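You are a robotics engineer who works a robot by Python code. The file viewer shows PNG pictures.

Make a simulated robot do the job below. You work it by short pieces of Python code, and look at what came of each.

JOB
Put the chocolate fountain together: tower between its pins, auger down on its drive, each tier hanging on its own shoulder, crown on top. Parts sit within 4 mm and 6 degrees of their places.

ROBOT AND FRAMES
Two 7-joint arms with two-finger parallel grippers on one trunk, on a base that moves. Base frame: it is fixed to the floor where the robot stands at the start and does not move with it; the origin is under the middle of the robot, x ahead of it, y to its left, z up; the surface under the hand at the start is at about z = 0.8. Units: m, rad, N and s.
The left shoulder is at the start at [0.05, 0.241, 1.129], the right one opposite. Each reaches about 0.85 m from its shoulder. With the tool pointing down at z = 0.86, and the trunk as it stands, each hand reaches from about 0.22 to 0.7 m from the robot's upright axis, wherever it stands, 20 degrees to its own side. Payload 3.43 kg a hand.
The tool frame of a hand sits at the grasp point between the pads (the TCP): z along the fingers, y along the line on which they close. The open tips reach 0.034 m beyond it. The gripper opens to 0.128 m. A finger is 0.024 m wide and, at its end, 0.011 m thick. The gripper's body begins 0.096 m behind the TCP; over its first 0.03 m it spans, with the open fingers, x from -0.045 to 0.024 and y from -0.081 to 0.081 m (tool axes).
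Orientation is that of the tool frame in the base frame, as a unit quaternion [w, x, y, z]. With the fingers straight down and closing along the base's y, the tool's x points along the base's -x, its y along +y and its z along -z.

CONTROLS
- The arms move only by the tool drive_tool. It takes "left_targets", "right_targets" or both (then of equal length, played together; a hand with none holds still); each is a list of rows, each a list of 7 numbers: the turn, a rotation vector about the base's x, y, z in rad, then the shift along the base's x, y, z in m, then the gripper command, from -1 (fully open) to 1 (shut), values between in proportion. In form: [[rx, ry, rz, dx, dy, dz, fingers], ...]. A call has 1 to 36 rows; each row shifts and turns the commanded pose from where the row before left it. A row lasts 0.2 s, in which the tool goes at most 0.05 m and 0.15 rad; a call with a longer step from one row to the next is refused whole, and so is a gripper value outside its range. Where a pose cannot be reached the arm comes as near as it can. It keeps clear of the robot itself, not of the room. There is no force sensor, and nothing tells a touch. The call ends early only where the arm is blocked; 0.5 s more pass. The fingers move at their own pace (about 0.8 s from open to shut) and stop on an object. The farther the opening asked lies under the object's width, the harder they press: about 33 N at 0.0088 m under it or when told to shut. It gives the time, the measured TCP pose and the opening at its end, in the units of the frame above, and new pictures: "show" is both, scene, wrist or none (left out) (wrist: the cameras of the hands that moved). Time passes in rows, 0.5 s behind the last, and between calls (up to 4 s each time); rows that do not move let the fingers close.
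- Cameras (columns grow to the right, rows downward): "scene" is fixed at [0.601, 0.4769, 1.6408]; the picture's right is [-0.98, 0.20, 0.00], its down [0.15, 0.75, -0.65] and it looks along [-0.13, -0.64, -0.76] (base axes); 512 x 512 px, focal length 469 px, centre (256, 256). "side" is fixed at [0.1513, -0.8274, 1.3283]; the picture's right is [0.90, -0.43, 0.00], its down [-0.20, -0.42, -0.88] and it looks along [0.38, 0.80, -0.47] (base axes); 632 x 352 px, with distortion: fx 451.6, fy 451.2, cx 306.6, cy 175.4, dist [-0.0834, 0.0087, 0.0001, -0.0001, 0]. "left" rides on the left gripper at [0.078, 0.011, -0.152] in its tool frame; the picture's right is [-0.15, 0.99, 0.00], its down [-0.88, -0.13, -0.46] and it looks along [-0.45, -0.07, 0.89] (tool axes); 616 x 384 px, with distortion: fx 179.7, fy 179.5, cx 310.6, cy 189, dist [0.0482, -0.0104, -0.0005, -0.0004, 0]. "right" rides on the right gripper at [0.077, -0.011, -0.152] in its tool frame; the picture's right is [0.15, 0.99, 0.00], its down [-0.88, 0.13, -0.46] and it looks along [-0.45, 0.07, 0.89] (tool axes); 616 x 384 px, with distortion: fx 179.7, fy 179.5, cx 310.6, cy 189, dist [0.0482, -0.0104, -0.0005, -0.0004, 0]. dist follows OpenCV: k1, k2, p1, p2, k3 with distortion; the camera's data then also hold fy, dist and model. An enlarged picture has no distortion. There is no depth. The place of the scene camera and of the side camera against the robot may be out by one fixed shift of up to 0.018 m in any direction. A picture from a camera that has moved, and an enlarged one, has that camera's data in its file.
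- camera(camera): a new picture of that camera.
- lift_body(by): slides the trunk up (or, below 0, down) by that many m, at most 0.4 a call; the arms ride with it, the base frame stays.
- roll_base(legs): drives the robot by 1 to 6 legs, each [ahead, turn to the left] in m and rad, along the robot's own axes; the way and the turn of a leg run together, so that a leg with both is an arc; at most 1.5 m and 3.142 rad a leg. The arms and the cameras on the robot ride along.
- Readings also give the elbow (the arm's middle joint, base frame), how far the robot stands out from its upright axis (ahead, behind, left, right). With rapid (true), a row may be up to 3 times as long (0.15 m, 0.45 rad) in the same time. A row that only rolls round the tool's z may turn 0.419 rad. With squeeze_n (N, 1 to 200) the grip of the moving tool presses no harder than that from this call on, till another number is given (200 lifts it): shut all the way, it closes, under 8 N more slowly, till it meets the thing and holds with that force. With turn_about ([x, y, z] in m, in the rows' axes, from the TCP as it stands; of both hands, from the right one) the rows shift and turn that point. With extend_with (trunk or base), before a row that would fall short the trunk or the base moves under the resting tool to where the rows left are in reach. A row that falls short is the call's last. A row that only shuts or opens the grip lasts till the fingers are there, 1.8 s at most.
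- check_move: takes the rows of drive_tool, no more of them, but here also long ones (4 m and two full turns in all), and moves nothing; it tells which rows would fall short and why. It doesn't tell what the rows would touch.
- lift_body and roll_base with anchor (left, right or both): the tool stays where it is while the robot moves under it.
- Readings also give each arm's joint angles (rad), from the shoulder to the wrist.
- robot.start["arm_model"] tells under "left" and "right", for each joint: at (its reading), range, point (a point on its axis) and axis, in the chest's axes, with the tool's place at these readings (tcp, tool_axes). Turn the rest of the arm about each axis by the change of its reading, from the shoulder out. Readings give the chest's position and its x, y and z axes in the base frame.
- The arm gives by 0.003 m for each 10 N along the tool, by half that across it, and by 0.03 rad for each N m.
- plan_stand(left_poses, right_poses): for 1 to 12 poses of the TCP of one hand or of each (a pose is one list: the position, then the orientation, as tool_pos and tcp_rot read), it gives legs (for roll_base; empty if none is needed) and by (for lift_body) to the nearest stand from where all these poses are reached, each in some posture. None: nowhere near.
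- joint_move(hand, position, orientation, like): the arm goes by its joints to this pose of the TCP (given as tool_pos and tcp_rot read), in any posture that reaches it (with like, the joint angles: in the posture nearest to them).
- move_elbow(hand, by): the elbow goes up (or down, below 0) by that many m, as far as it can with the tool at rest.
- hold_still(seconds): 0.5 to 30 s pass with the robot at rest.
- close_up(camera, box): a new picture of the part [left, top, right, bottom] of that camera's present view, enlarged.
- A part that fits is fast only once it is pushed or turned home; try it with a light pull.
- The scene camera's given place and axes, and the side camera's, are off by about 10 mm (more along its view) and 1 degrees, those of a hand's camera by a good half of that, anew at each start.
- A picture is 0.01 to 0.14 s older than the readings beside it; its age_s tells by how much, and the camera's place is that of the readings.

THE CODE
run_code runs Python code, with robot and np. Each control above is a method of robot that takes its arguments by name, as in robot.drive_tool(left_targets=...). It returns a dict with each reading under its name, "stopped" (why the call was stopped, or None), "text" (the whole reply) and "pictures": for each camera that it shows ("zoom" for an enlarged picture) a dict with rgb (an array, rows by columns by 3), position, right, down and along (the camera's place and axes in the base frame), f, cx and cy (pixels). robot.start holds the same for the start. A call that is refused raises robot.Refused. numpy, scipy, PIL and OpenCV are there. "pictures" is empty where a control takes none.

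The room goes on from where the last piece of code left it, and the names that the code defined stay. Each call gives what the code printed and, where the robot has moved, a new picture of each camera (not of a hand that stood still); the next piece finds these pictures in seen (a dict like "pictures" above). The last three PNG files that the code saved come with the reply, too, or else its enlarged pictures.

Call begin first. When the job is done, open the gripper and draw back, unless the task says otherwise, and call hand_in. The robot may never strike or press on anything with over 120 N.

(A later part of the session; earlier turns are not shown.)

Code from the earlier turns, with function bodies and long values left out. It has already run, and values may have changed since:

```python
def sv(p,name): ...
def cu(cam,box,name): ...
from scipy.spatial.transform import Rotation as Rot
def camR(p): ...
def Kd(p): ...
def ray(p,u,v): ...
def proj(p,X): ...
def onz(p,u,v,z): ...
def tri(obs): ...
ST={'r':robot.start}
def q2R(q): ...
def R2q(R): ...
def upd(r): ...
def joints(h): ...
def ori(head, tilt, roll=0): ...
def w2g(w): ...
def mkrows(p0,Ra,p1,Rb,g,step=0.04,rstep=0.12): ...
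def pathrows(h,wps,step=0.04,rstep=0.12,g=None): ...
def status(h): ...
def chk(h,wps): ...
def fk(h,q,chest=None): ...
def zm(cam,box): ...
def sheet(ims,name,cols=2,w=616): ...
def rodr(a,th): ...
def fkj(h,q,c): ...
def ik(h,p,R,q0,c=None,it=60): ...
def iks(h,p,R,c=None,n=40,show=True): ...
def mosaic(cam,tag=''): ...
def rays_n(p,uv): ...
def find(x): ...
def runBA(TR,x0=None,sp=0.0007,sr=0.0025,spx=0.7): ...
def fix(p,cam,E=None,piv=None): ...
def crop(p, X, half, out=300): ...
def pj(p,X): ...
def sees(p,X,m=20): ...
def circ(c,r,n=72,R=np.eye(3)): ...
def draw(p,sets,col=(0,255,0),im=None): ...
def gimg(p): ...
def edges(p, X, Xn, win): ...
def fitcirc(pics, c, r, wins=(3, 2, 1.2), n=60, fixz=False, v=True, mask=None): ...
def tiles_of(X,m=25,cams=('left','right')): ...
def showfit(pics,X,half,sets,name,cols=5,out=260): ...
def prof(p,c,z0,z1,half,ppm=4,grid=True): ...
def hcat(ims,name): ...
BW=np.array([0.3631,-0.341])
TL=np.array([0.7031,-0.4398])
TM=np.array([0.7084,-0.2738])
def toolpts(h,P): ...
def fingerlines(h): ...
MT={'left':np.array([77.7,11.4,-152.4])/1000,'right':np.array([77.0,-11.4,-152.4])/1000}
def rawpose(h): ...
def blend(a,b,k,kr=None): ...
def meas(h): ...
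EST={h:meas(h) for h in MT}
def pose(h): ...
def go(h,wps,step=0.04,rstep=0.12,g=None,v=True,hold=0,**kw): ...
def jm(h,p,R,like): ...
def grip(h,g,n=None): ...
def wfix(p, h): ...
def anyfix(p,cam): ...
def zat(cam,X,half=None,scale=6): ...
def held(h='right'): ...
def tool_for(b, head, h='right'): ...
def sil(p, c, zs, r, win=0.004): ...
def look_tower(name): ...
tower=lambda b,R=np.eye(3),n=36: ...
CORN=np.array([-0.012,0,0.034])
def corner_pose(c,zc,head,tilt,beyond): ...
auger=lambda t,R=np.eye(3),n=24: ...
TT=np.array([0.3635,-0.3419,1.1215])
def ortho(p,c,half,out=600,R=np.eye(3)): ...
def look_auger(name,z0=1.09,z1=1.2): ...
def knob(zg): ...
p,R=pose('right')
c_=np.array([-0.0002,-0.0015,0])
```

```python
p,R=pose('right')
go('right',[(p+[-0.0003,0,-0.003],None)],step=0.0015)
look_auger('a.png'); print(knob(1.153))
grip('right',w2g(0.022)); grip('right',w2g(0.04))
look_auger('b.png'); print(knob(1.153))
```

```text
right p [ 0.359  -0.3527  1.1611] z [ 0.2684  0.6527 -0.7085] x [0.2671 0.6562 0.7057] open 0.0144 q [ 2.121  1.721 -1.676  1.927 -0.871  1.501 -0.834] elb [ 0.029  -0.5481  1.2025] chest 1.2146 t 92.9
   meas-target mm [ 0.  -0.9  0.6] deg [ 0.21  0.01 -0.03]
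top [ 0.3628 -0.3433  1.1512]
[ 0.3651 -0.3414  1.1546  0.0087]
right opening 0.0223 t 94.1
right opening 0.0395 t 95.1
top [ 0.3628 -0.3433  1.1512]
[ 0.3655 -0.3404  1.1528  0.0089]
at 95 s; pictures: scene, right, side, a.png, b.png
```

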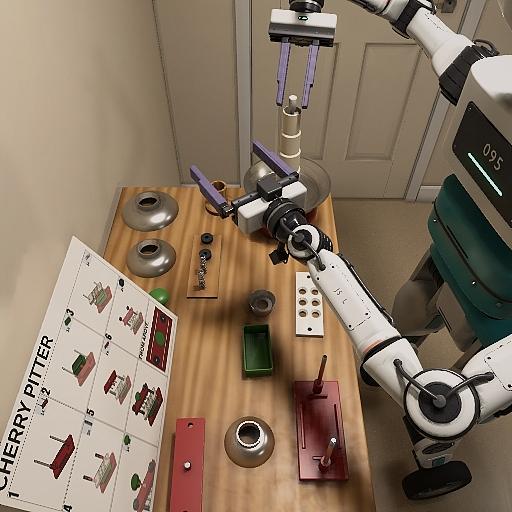

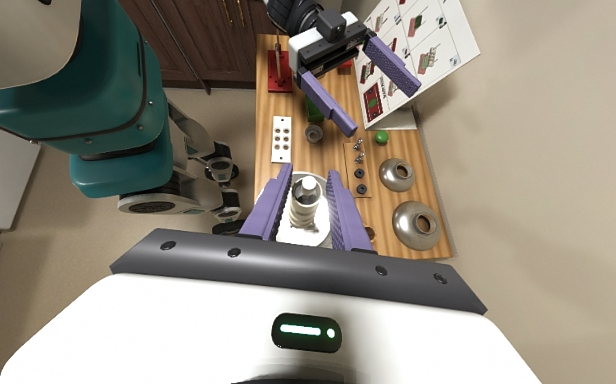

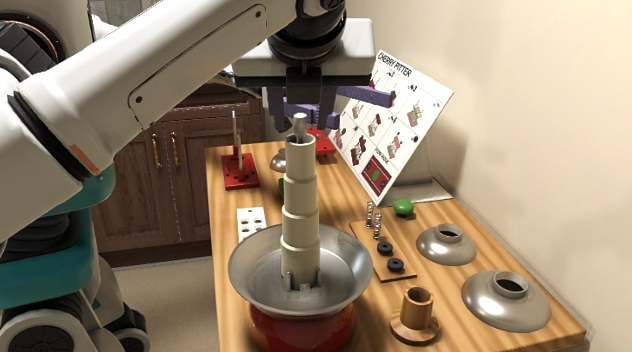

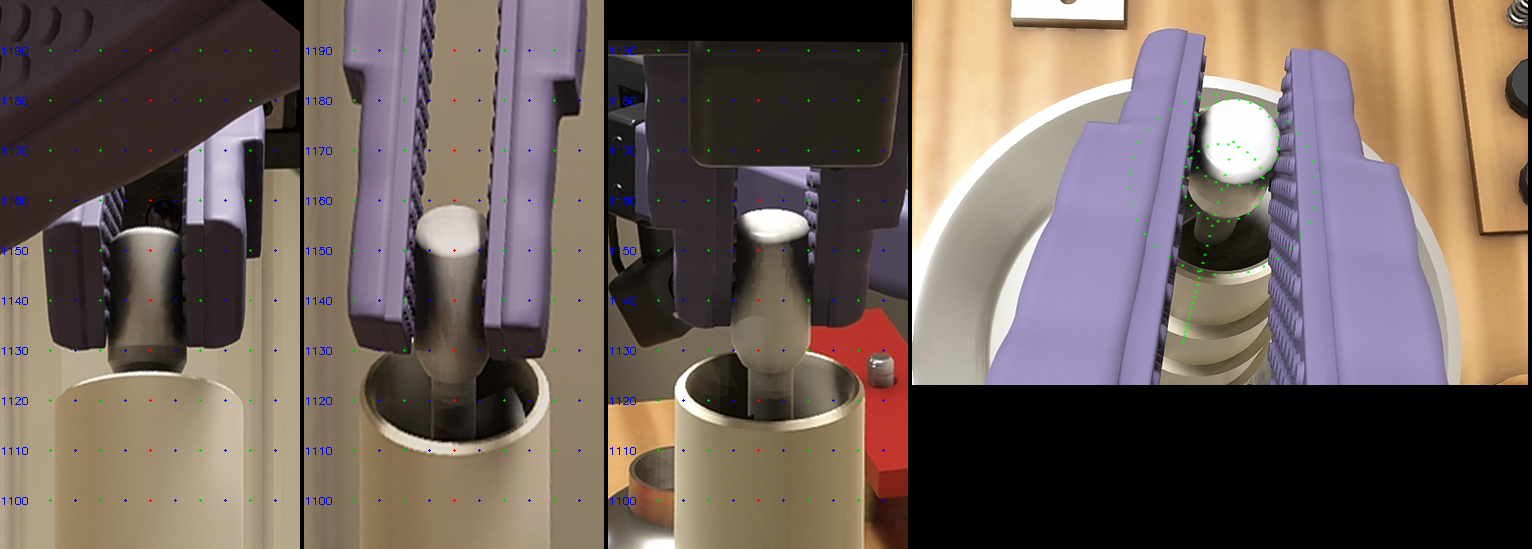

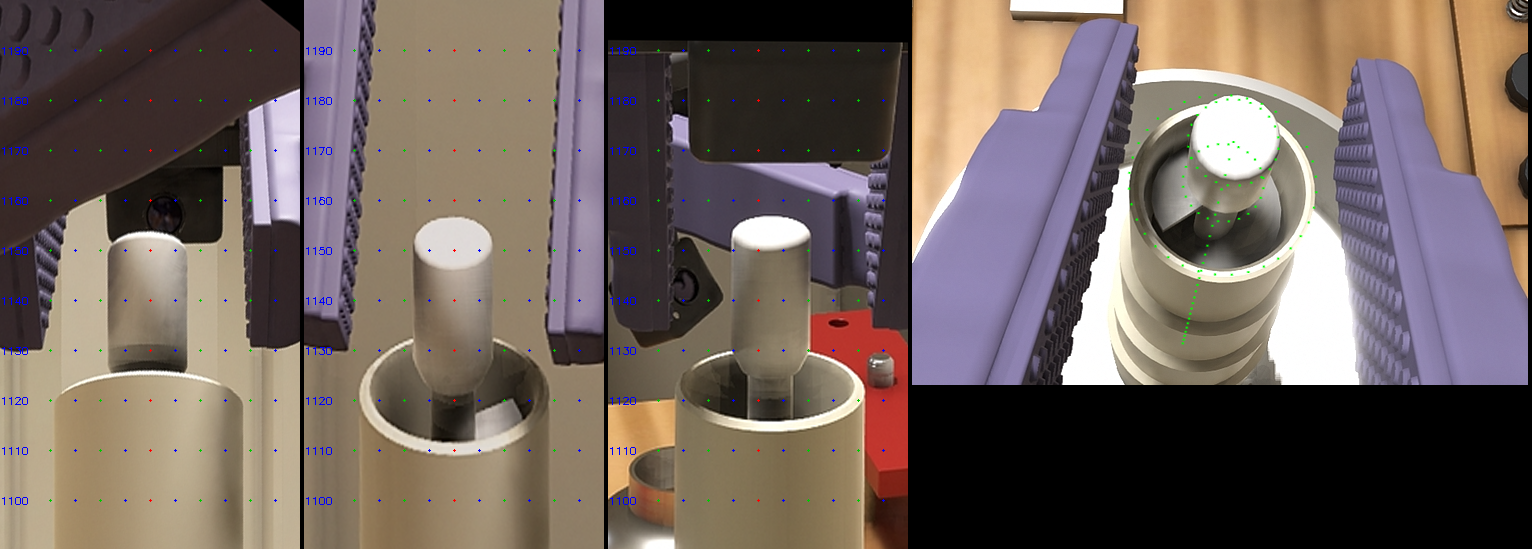

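```python
p,R=pose('right')
go('right',[(p-R[:,2]*0.06+[0,0,0.02],None),([0.40,-0.46,1.30],ori(45,45,180))],step=0.03)
wl=[([0.50,-0.10,1.13],ori(-60,88,0)),([0.50,0.02,1.19],ori(-45,80,15)),([0.48,0.2,1.22],ori(-20,55,100)),([0.47,0.25,1.23],ori(0,42,180))]
b=chk('left',wl)
if 'every row' in b['text']: go('left',wl)
```

```text
right p [ 0.3996 -0.461   1.2999] z [ 0.5002  0.4944 -0.7109] x [0.5017 0.5036 0.7033] open 0.0395 q [ 2.231  1.492 -1.389  1.464 -1.065  1.784 -0.532] elb [ 0.0821 -0.5488  1.2417] chest 1.2146 t 97.0
   meas-target mm [-0.6 -1.7 -0.2] deg [-0.63  0.1  -0.19]
every row is in reach
left p [0.4698 0.2488 1.2306] z [ 0.6721  0.0027 -0.7405] x [ 0.7405 -0.0002  0.6721] open 0.1281 q [ 2.335  1.068 -1.723  2.162  1.504 -1.461 -2.046] elb [0.1755 0.5021 1.328 ] chest 1.2153 t 103.4
   meas-target mm [-0.3 -2.   1. ] deg [ 0.2  -0.38  0.16]
at 103 s; pictures: scene, right, left, side
```

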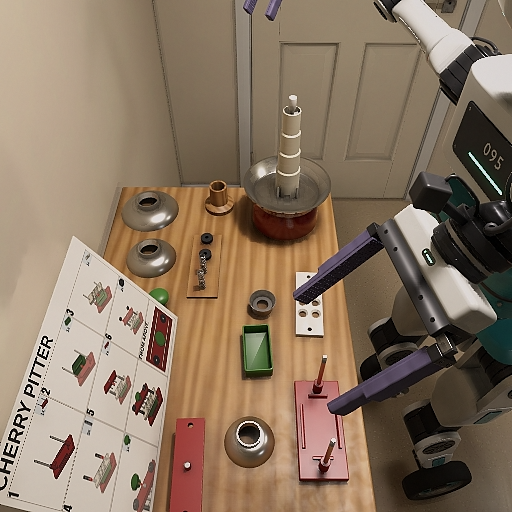

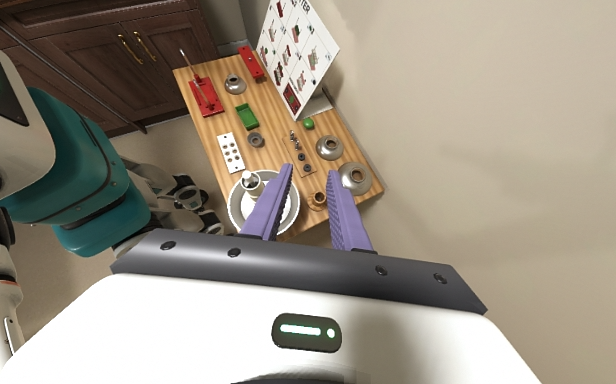

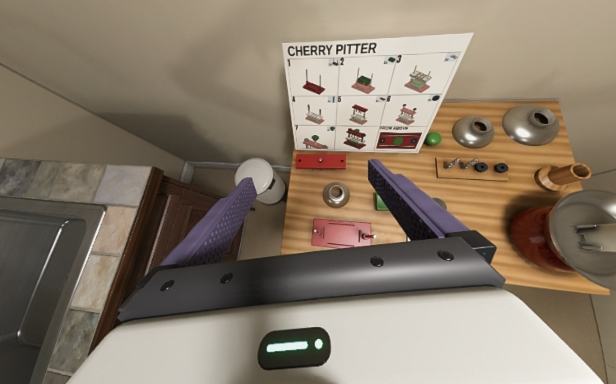

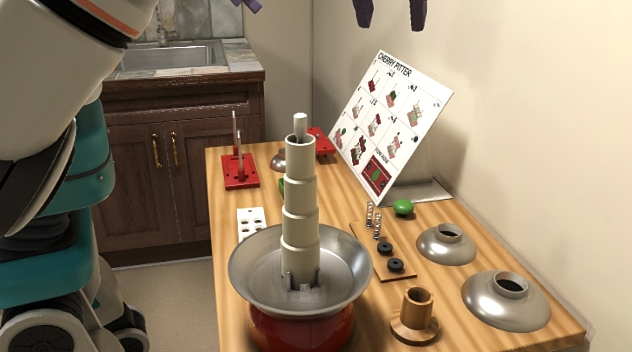

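```python
OBS={'tower':(TT[:2],0.90,1.125,0.025),'knob':(TT[:2],1.12,1.153,0.008),'bowl':(BW,0.8,0.942,0.106),'holder':(np.array([0.5226,-0.4225]),0.8,0.875,0.023),
     'spring1':(np.array([0.605,-0.175]),0.8,0.865,0.01),'spring2':(np.array([0.61,-0.135]),0.8,0.865,0.01),
     'rod1':(np.array([0.39,0.115]),0.8,0.96,0.01),'rod2':(np.array([0.42,0.265]),0.8,0.96,0.01)}
def spheres(h,q,c):
    p,R,pts,_=fkj(h,q,np.array(c)); S=[]
    for nm,a,b,r in[('upper',pts[1],pts[3],0.06),('fore',pts[3],pts[5],0.052),('wrist',pts[5],p-R[:,2]*0.15,0.045)]:
        for s in np.linspace(0,1,9): S.append((nm,a+(b-a)*s,r))
    for y in np.linspace(-0.06,0.06,5):
        for z in(-0.118,-0.14): S.append(('body',p+R@[0,y,z],0.027))
    S.append(('lump',p+R@[-0.03,0,-0.115],0.024)); S.append(('cam',p+R@[0.08,MT[h][1],-0.16],0.03))
    return S
def clear(h,q,c):
    out=[]
    for nm,x,r in spheres(h,q,c):
        for on,(o,z0,z1,ro) in OBS.items():
            dr=max(0,np.linalg.norm(x[:2]-o)-ro); dz=max(0,x[2]-z1,z0-x[2]); out.append((np.hypot(dr,dz)-r,nm,on))
    return min(out)
def sim(h,wps,q=None,c=None,start=None):
    c=np.array(ST['r']['chest position']) if c is None else np.array(c)
    q=joints(h) if q is None else np.array(q); p,R=fkj(h,q,c)[:2]
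    for p1,R1 in wps:
        worst=(9,)
        for row in mkrows(p,R,p1,R1,0,0.03,0.1):
            p=p+row[3:6]; R=Rot.from_rotvec(row[:3]).as_matrix()@R
            q2,pts=ik(h,p,R,q,c)
            if q2 is None: print('  unreachable at',p); return None
            q=q2; worst=min(worst,clear(h,q,c))
        print('  to',np.round(p,3),'q',np.round(q,2),'elb',np.round(pts[3],2),'clear %.3f %s %s'%worst)
    return q
c=np.array([0,0,1.13])
for hd in(15,25,32):
    print('L',hd); pL,RL=corner_pose(TL,0.833,hd,45,0)
    sim('right',[([0.55,-0.48,1.15],RL),(pL+[0,0,0.08],RL),(pL,RL)],c=c)
for hd in(-45,-30,-15):
    print('M',hd); pM,RM=corner_pose(TM,0.833,hd,45,0)
    for cz in(1.13,1.22):
        o=iks('right',pM,RM,c=[0,0,cz],n=40,show=False)
        o=sorted([(clear('right',q,[0,0,cz]),list(np.round(q,2)),list(np.round(pts[3],2))) for q,pts in o if q[5]>0],reverse=True)
        for e in o[:3]: print(cz,'%.3f %s %s'%e[0],np.array(e[1]),np.array(e[2]))
```

```text
L 15
  to [ 0.55 -0.48  1.15] q [ 2.08  1.35 -1.58  1.47 -1.41  1.29 -0.11] elb [ 0.13 -0.54  1.17] clear 0.120 body knob
  to [ 0.688 -0.444  0.946] q [ 1.63  1.03 -1.73  1.13 -1.32  0.71 -0.25] elb [ 0.23 -0.5   1.14] clear 0.073 fore tower
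  to [ 0.688 -0.444  0.866] q [ 1.46  0.99 -1.73  1.07 -1.26  0.56 -0.34] elb [ 0.24 -0.49  1.11] clear 0.054 lump holder
L 25
  to [ 0.55 -0.48  1.15] q [ 2.07  1.32 -1.58  1.34 -1.26  1.33 -0.37] elb [ 0.13 -0.54  1.18] clear 0.129 body knob
  to [ 0.689 -0.446  0.946] q [ 1.58  0.98 -1.67  0.95 -1.07  0.83 -0.66] elb [ 0.24 -0.49  1.13] clear 0.080 fore tower
  to [ 0.689 -0.446  0.866] q [ 1.4   0.94 -1.63  0.88 -0.98  0.71 -0.79] elb [ 0.25 -0.48  1.1 ] clear 0.058 body holder
L 32
  to [ 0.55 -0.48  1.15] q [ 2.05  1.29 -1.57  1.24 -1.17  1.38 -0.55] elb [ 0.14 -0.53  1.18] clear 0.137 body knob
  to [ 0.69  -0.448  0.946] q [ 1.56  0.92 -1.62  0.78 -0.94  0.96 -0.9 ] elb [ 0.25 -0.48  1.13] clear 0.076 fore tower
  to [ 0.69  -0.448  0.866] q [ 1.38  0.87 -1.58  0.69 -0.86  0.86 -1.05] elb [ 0.26 -0.46  1.09] clear 0.059 body holder
M -45
1.13 0.037 upper bowl [ 0.87 -0.3   0.17  1.06  2.26  1.33  0.77] [ 0.29 -0.15  0.95]
1.13 0.029 upper bowl [ 0.86 -0.27  0.12  1.06  2.3   1.35  0.78] [ 0.29 -0.16  0.95]
1.13 0.018 upper knob [ 1.82  0.12 -2.55  1.06 -1.71  1.    1.89] [ 0.35 -0.27  1.19]
1.22 0.038 lump spring1 [ 0.8  -0.28  0.2   0.87  2.2   1.13  0.93] [ 0.28 -0.16  1.03]
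1.22 0.038 lump spring1 [ 0.8  -0.23  0.09  0.87  2.29  1.17  0.97] [ 0.28 -0.17  1.02]
1.22 0.038 lump spring1 [ 1.59  0.07 -2.54  0.87 -1.81  0.94  1.94] [ 0.36 -0.25  1.21]
M -30
1.13 0.025 fore bowl [ 0.77 -0.31  0.24  1.28  2.44  1.25  0.37] [ 0.27 -0.15  0.93]
1.13 0.011 fore bowl [ 0.75 -0.23  0.13  1.28  2.52  1.29  0.44] [ 0.27 -0.17  0.92]
1.13 0.001 fore knob [ 1.89  0.26 -2.54  1.28 -1.92  0.83  1.85] [ 0.34 -0.31  1.21]
1.22 0.044 lump spring1 [ 0.68 -0.28  0.25  1.12  2.42  1.03  0.49] [ 0.25 -0.16  1.  ]
1.22 0.027 fore bowl [ 0.66 -0.18  0.08  1.12  2.53  1.1   0.59] [ 0.25 -0.19  0.99]
1.22 0.025 fore knob [ 1.66  0.21 -2.55  1.12 -2.06  0.78  1.96] [ 0.36 -0.3   1.23]
M -15
1.13 -0.010 fore bowl [ 0.7  -0.22  0.23  1.4   2.74  1.26  0.05] [ 0.26 -0.18  0.91]
1.13 -0.017 fore bowl [ 0.7  -0.18  0.18  1.4   2.78  1.28  0.09] [ 0.26 -0.19  0.91]
1.13 -0.027 fore knob [ 1.92  0.4  -2.54  1.4  -2.1   0.65  1.74] [ 0.33 -0.35  1.21]
1.22 0.025 fore bowl [ 0.62 -0.26  0.33  1.25  2.7   1.    0.04] [ 0.24 -0.17  0.99]
1.22 0.005 fore bowl [ 0.59 -0.11  0.11  1.25  2.83  1.06  0.21] [ 0.24 -0.21  0.97]
1.22 -0.004 fore knob [ 1.69  0.36 -2.53  1.25 -2.31  0.61  1.9 ] [ 0.34 -0.34  1.24]
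at 103 s; pictures: none, as the robot has not moved
```

```python
pL,RL=corner_pose(TL,0.833,25,45,0)
go('right',[([0.54,-0.48,1.24],RL)],g=w2g(0.085))
r=upd(robot.lift_body(by=-0.085))
for h in MT: EST[h]=meas(h); status(h)
wps=[([0.62,-0.46,1.05],RL)]
a=chk('right',wps+[(pL+[0,0,0.06],RL),(pL,RL)])
go('right',wps,step=0.03); print(clear('right',joints('right'),ST['r']['chest position']))
sim('right',[(pL+[0,0,0.06],RL),(pL,RL)])
```

```text
right p [ 0.5394 -0.4785  1.2391] z [ 0.6406  0.2992 -0.7072] x [0.6403 0.3004 0.707 ] open 0.0848 q [ 2.161  1.34  -1.66   1.372 -1.244  1.339 -0.363] elb [ 0.1263 -0.5357  1.2588] chest 1.2107 t 104.6
   meas-target mm [-1.   2.6 -1.5] deg [-0.08 -0.02  0.14]
left p [0.4697 0.2489 1.1473] z [ 0.6745  0.0044 -0.7383] x [0.7383 0.0018 0.6745] open 0.1281 q [ 2.344  1.066 -1.73   2.157  1.51  -1.457 -2.046] elb [0.1733 0.5046 1.2464] chest 1.1286 t 106.1
right p [ 0.5394 -0.4777  1.1547] z [ 0.643   0.297  -0.7059] x [0.6381 0.3019 0.7083] open 0.0848 q [ 2.114  1.346 -1.606  1.377 -1.258  1.342 -0.361] elb [ 0.1271 -0.5379  1.1786] chest 1.1286 t 106.1
every row is in reach
right p [ 0.6207 -0.4601  1.049 ] z [ 0.6401  0.3001 -0.7073] x [0.6406 0.2998 0.7069] open 0.0848 q [ 1.834  1.206 -1.662  1.248 -1.206  1.03  -0.463] elb [ 0.1769 -0.5228  1.1589] chest 1.1286 t 107.6
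   meas-target mm [ 1.2 -0.2 -1.7] deg [0.02 0.03 0.17]
(np.float64(0.12372879011892862), 'fore', 'tower')
  to [ 0.689 -0.446  0.926] q [ 1.54  0.98 -1.66  0.94 -1.05  0.8  -0.68] elb [ 0.24 -0.49  1.12] clear 0.079 fore tower
  to [ 0.689 -0.446  0.866] q [ 1.41  0.94 -1.63  0.88 -0.98  0.71 -0.79] elb [ 0.25 -0.48  1.09] clear 0.058 body holder
at 108 s; pictures: scene, right, left, side
```

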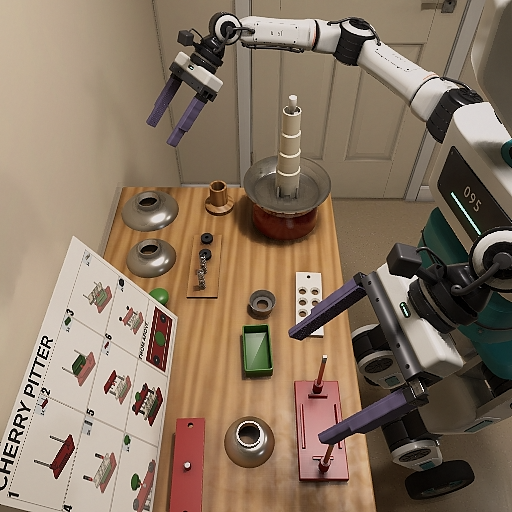

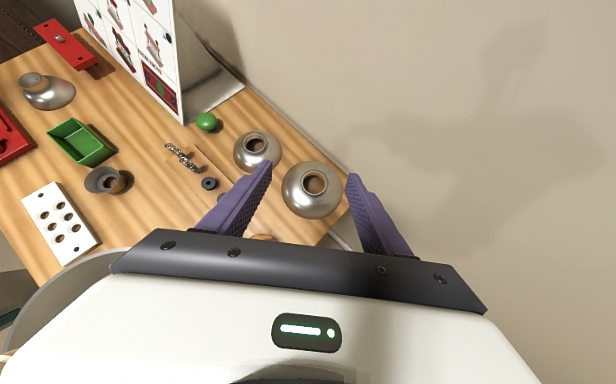

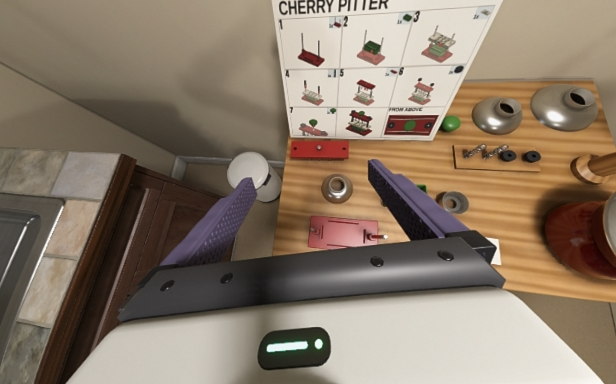

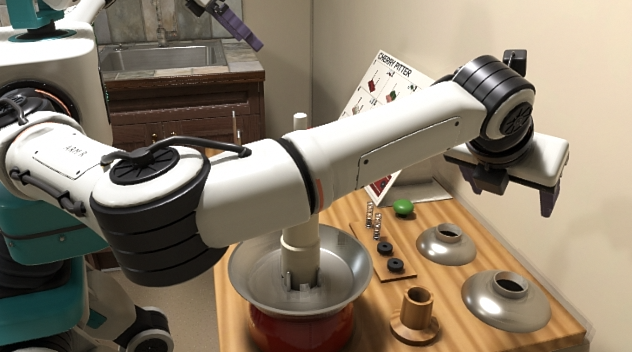

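```python
go('right',[(pL+[0,0,0.10],RL)],step=0.025); print(clear('right',joints('right'),ST['r']['chest position']))
go('right',[(pL+[0,0,0.03],RL)],step=0.02); print(clear('right',joints('right'),ST['r']['chest position']))
def tier(t,R=np.eye(3),ro=0.0278,rd=0.075,n=36):
    t=np.array(t); return [circ(t,ro,n,R),circ(t,ro-0.002,n,R),circ(t-0.042*R[:,2],rd,n,R)]
z=zat('right',[*TL,0.844],scale=4.5); s=zat('scene',[*TL,0.844]); d=zat('side',[*TL,0.844],0.05)
for q in ([z],[s,d],[z,s,d]): x=fitcirc(q,[*TL,0.844],0.0258,wins=(1.5,1,0.7),fixz=len(q)==1)
sheet([draw(q,tier([*TL,0.844])+[fingerlines('right')]) for q in(z,d,s)],'a.png')
```

```text
right p [ 0.6895 -0.4471  0.9652] z [ 0.6402  0.2975 -0.7083] x [0.6432 0.2966 0.7059] open 0.0848 q [ 1.641  0.97  -1.696  0.934 -1.059  0.866 -0.642] elb [ 0.2378 -0.4845  1.1406] chest 1.1283 t 109.0
   meas-target mm [ 0.9 -1.3 -0.6] deg [ 0.06  0.21 -0.27]
(np.float64(0.0787644895534102), 'fore', 'tower')
right p [ 0.6885 -0.4463  0.8955] z [ 0.6394  0.3008 -0.7076] x [0.641  0.2997 0.7066] open 0.0848 q [ 1.48   0.958 -1.658  0.909 -1.004  0.757 -0.745] elb [ 0.2411 -0.484   1.1095] chest 1.1283 t 110.1
   meas-target mm [-1.1  0.1 -0.1] deg [0.09 0.13 0.25]
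(np.float64(0.07718887226695292), 'fore', 'tower')
c [ 0.7038 -0.441   0.844 ] r 0.0254 med mm 0.02 n 61
c [ 0.7039 -0.4396  0.8437] r 0.0255 med mm 0.14 n 88
c [ 0.7039 -0.4396  0.8437] r 0.0255 med mm 0.14 n 112
at 110 s; pictures: scene, right, side, a.png
```

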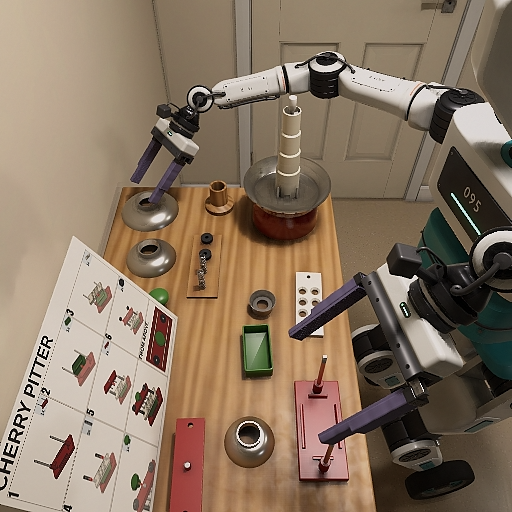

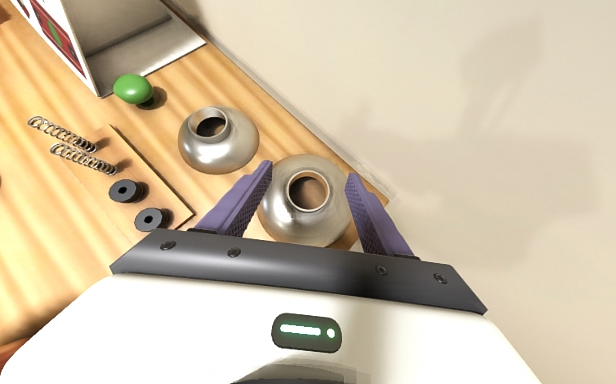

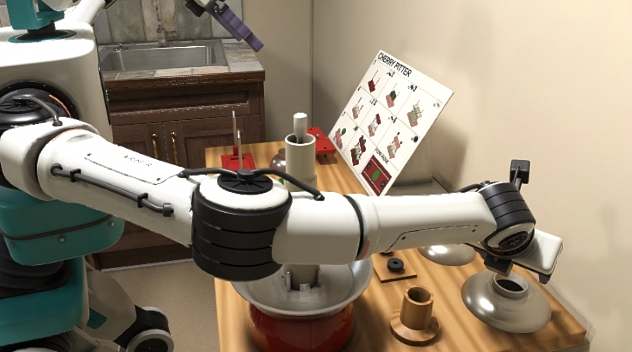

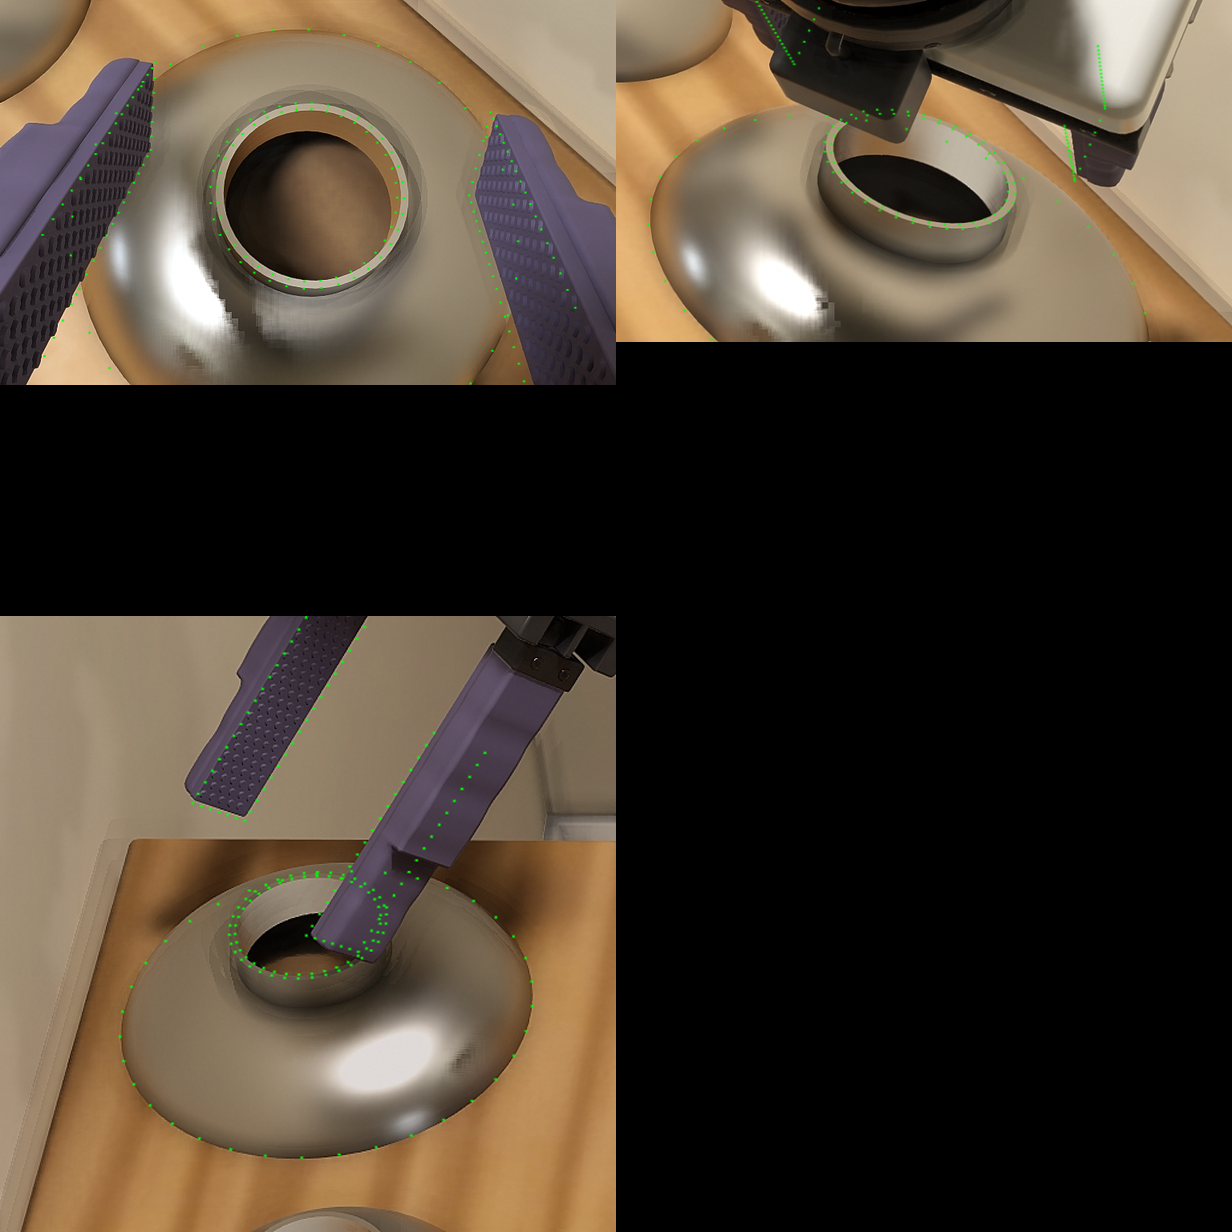

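```python
TLw=np.array([0.7038,-0.441])
pL,RL=corner_pose(TLw,0.8325,25,45,0.0)
go('right',[(pL,RL)],step=0.01,g=w2g(0.072))
z=zat('right',[*TLw,0.844],scale=4.5); s=zat('scene',[*TLw,0.844]); d=zat('side',[*TLw,0.844],0.05)
x=fitcirc([z],[*TLw,0.844],0.0255,wins=(1.5,1,0.7),fixz=True); p,R=pose('right'); print('collar top rel. corner',(x[:3]-(p+R@CORN))*1000)
sheet([draw(q,tier([*TLw,0.844])+[fingerlines('right')]) for q in(z,d,s)],'a.png')
```

```text
right p [ 0.6895 -0.4474  0.8652] z [ 0.6407  0.2978 -0.7077] x [0.6423 0.2971 0.7065] open 0.0719 q [ 1.408  0.934 -1.635  0.871 -0.974  0.716 -0.794] elb [ 0.2472 -0.4779  1.0943] chest 1.1283 t 111.3
   meas-target mm [-0.5  0.5  0.4] deg [ 0.06  0.13 -0.25]
c [ 0.7038 -0.4412  0.844 ] r 0.0255 med mm 0.02 n 61
collar top rel. corner [ 0.2144 -0.3924 11.3873]
at 111 s; pictures: scene, right, side, a.png
```

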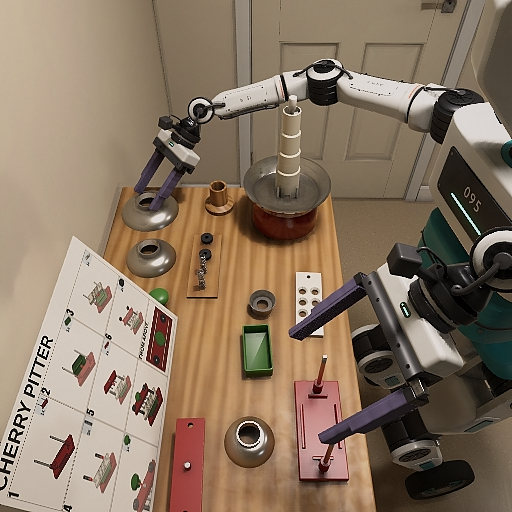

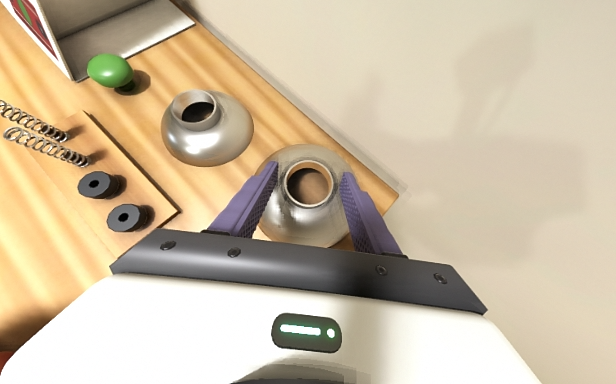

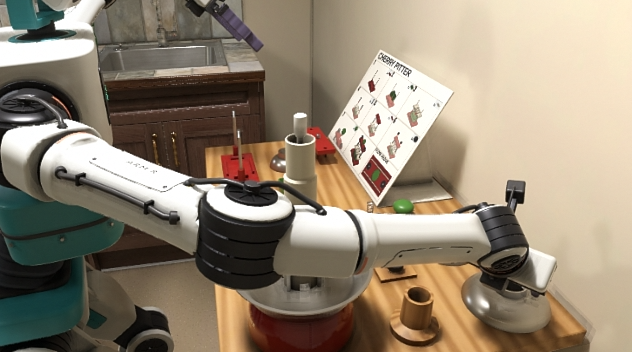

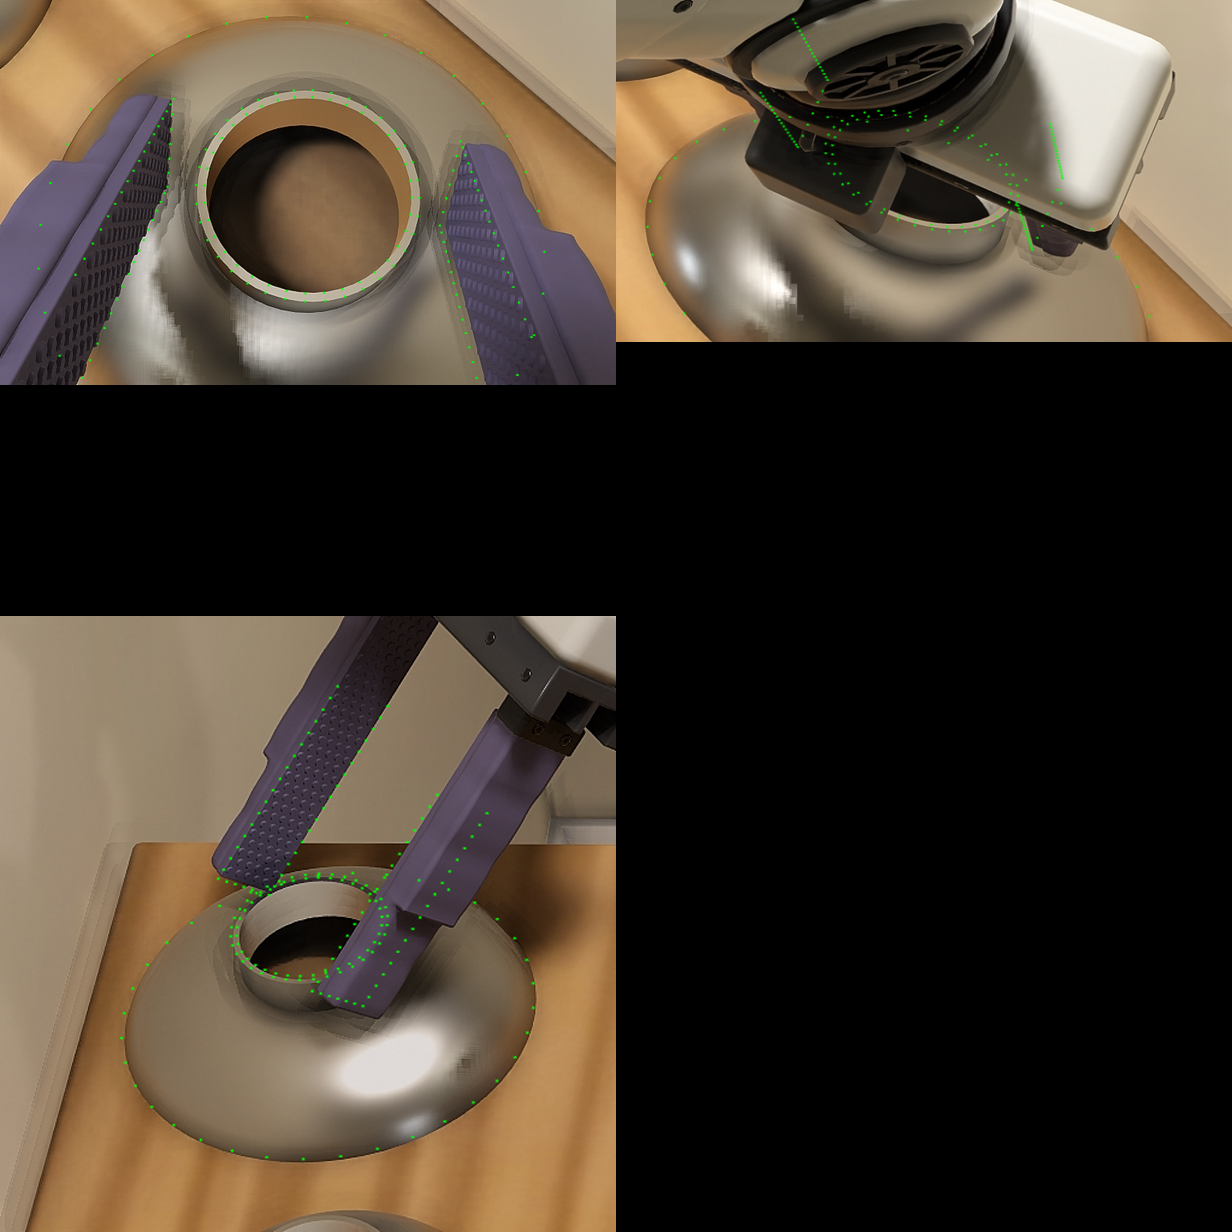

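```python
go('right',[(pose('right')[0]+[0.0006,0,-0.0008],None)],step=0.01,v=False)
grip('right',w2g(0.062)); grip('right',1.0,n=40)
z0=zat('right',[*TLw,0.844],scale=3.6); x=fitcirc([z0],[*TLw,0.844],0.0255,wins=(1.5,1,0.7),fixz=True)
p,R=pose('right'); HB=(x[:3]-p)@R; HR=R.T.copy(); i0=draw(z0,tier(*held()))
go('right',[(p+[0,0,0.025],None)],step=0.008)
t,Rh=held(); z=zat('right',t,scale=3.6); s=zat('scene',t)
sheet([i0,draw(z,tier(t,Rh)),draw(s,tier(t,Rh))],'a.png')
```

```text
right opening 0.0619 t 112.7
right opening 0.0544 t 113.7
c [ 0.7042 -0.4417  0.844 ] r 0.0255 med mm 0.01 n 61
right p [ 0.6898 -0.4479  0.8895] z [ 0.6395  0.2968 -0.7092] x [0.6447 0.2955 0.705 ] open 0.0544 q [ 1.463  0.953 -1.648  0.901 -1.009  0.75  -0.744] elb [ 0.2454 -0.4821  1.1045] chest 1.1283 t 114.9
   meas-target mm [-1.1 -0.2  0.5] deg [-0.01  0.24 -0.04]
at 115 s; pictures: scene, right, side, a.png
```

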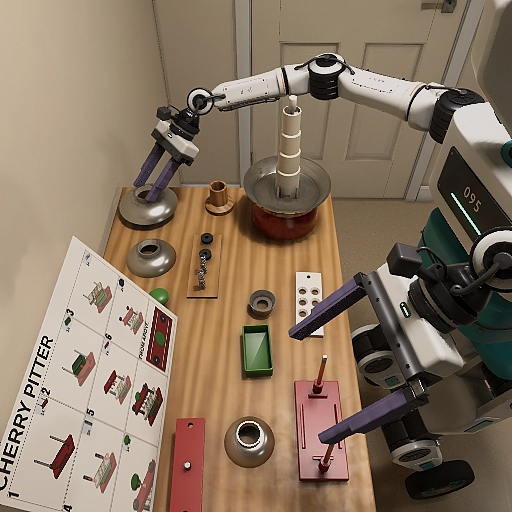

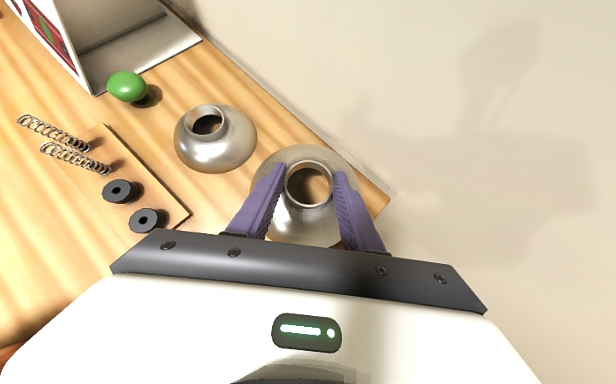

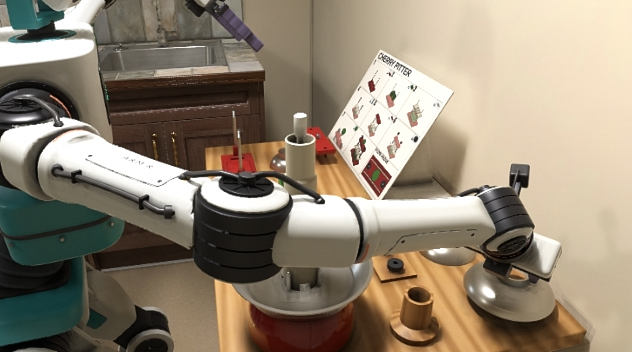

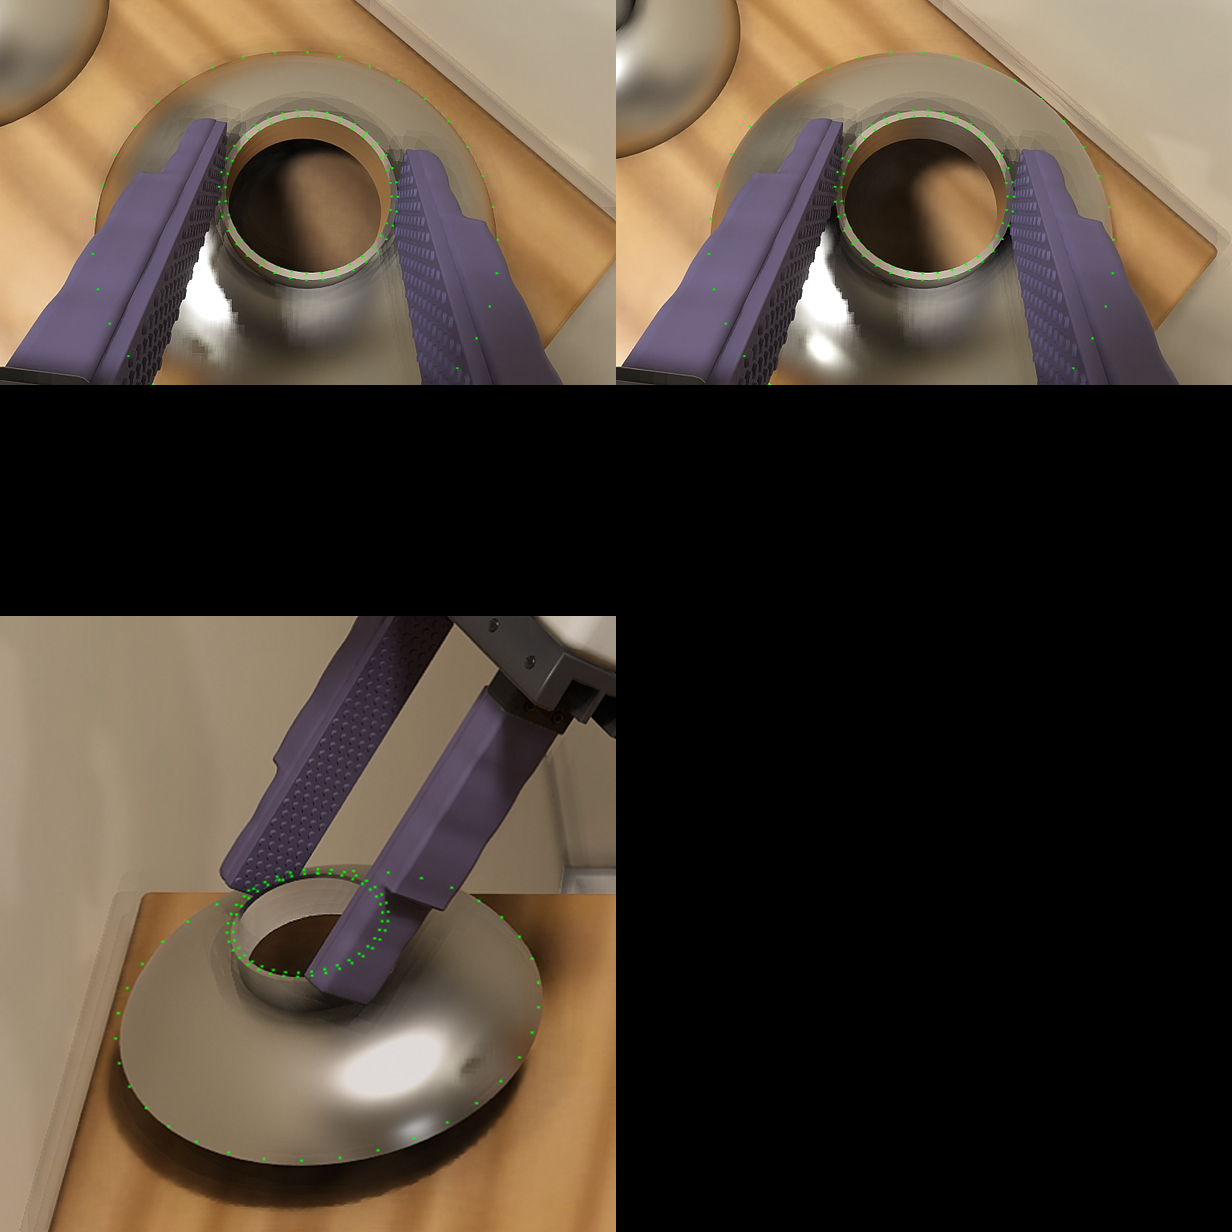

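```python
wps=[tool_for([0.70,-0.441,0.97],25),tool_for([0.58,-0.47,1.215],35),tool_for([TT[0],TT[1],1.215],55)]
sim('right',wps+[tool_for([TT[0],TT[1],0.987],55)])
a=chk('right',wps+[tool_for([TT[0],TT[1],0.987],55)])
if 'every row' in a['text']:
    go('right',wps,step=0.025,rstep=0.08)
    t,Rh=held(); z=zat('right',t,scale=3.6); s=zat('scene',t-[0,0,0.05],0.1); d=zat('side',t-[0,0,0.05],0.08)
    sheet([draw(q,tier(t,Rh)+[circ(TT,.019,36),circ([TT[0],TT[1],1.1525],.008,18)]) for q in(z,d,s)],'a.png')
```

```text
to [ 0.686 -0.447  0.99 ] q [ 1.69  0.99 -1.68  0.96 -1.1   0.91 -0.6 ] elb [ 0.24 -0.49  1.15] clear 0.079 fore tower
  to [ 0.567 -0.478  1.235] q [ 2.2   1.02 -1.58  0.82 -1.14  1.59 -0.67] elb [ 0.2  -0.49  1.23] clear 0.094 fore tower
  to [ 0.354 -0.354  1.235] q [ 2.38  1.48 -1.45  1.73 -0.87  1.74 -0.34] elb [ 0.08 -0.55  1.17] clear 0.156 lump knob
  to [ 0.354 -0.354  1.007] q [ 2.11  1.92 -1.81  2.14 -1.07  1.29 -0.71] elb [-0.02 -0.54  1.08] clear 0.039 cam knob
every row is in reach
right p [ 0.353  -0.3533  1.2347] z [ 0.4059  0.579  -0.7071] x [0.4069 0.5783 0.7071] open 0.0544 q [ 2.285  1.485 -1.353  1.749 -0.876  1.74  -0.33 ] elb [ 0.0809 -0.5452  1.1645] chest 1.1314 t 120.6
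   meas-target mm [-2.4  1.5 -1.1] deg [ 0.05 -0.11  0.01]
at 121 s; pictures: scene, right, side, a.png
```

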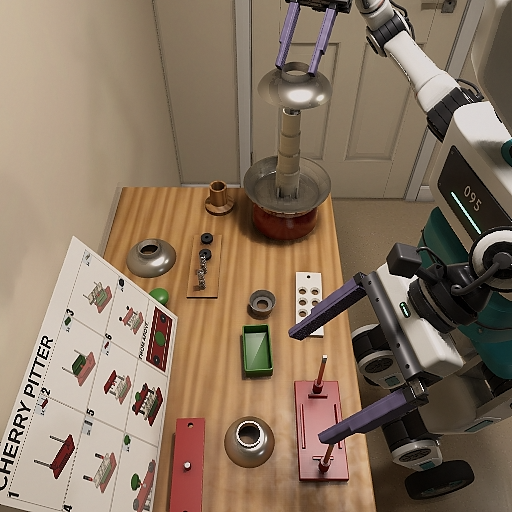

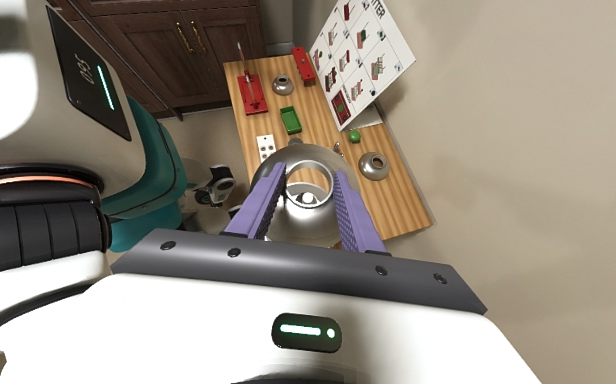

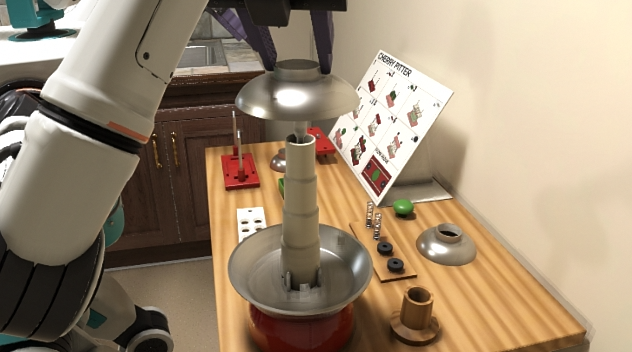

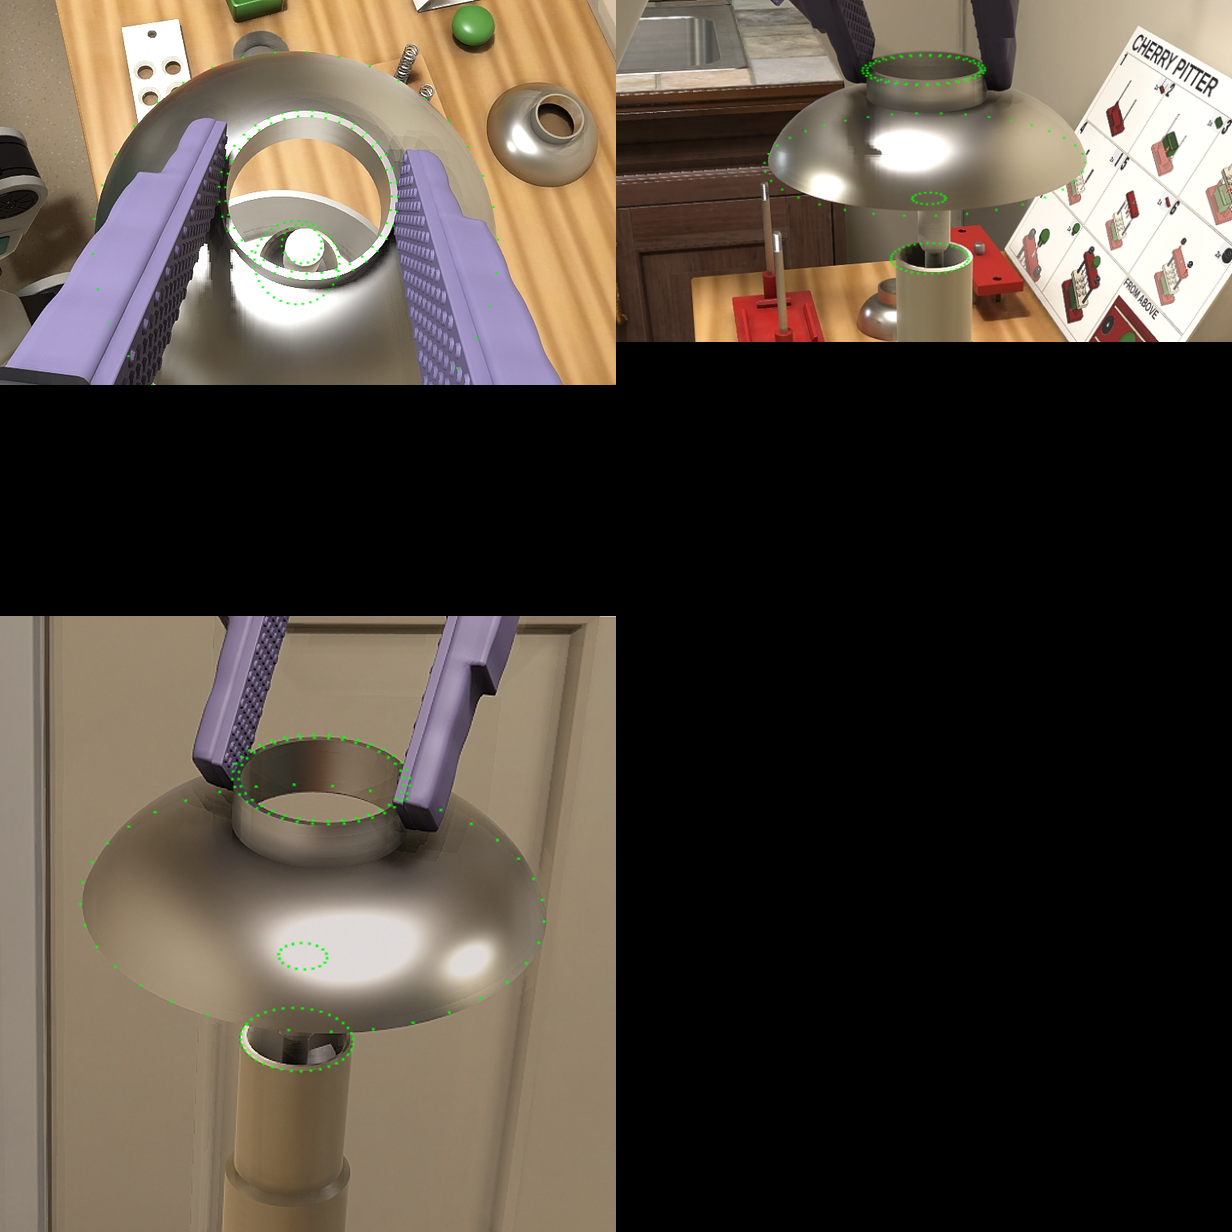

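```python
go('right',[tool_for([TT[0],TT[1],1.1215],55)],step=0.015)
def conc(h,ri,ro,rd,name,scale=5):
    t,Rh=held(h); z=zat(h,t,scale=scale); s=zat('scene',t-[0,0,0.015]); d=zat('side',t-[0,0,0.015],0.055)
    a=fitcirc([z],t,ri,wins=(1.0,0.7),fixz=True,v=False); b=fitcirc([z],TT,0.017,wins=(2,1.2,0.7),fixz=True,v=False)
    print('wrist: collar',a,'tower',b,'diff mm',(a-b)[:3]*1000)
    sheet([draw(q,tier(t,Rh,ro,rd)+[circ(TT,.019,36)]) for q in(z,d,s)],name); return a,b,z,s,d
a,b,z,s,d=conc('right',0.0255,0.0278,0.075,'a.png')
hcat([prof(q,TT,1.04,1.16,0.08,4) for q in(s,d)],'b.png')
```

```text
right p [ 0.3547 -0.3552  1.1424] z [ 0.4067  0.5801 -0.7058] x [0.4061 0.5772 0.7084] open 0.0544 q [ 2.129  1.7   -1.435  1.96  -0.916  1.55  -0.48 ] elb [ 0.0309 -0.5485  1.1204] chest 1.1314 t 122.3
   meas-target mm [ 0.6 -1.8  1.1] deg [ 0.22 -0.25  0.01]
wrist: collar [ 0.3638 -0.3428  1.1221  0.0255] tower [ 0.3633 -0.3438  1.1215  0.0167] diff mm [0.5707 1.0295 0.6177]
at 122 s; pictures: scene, right, side, a.png, b.png
```

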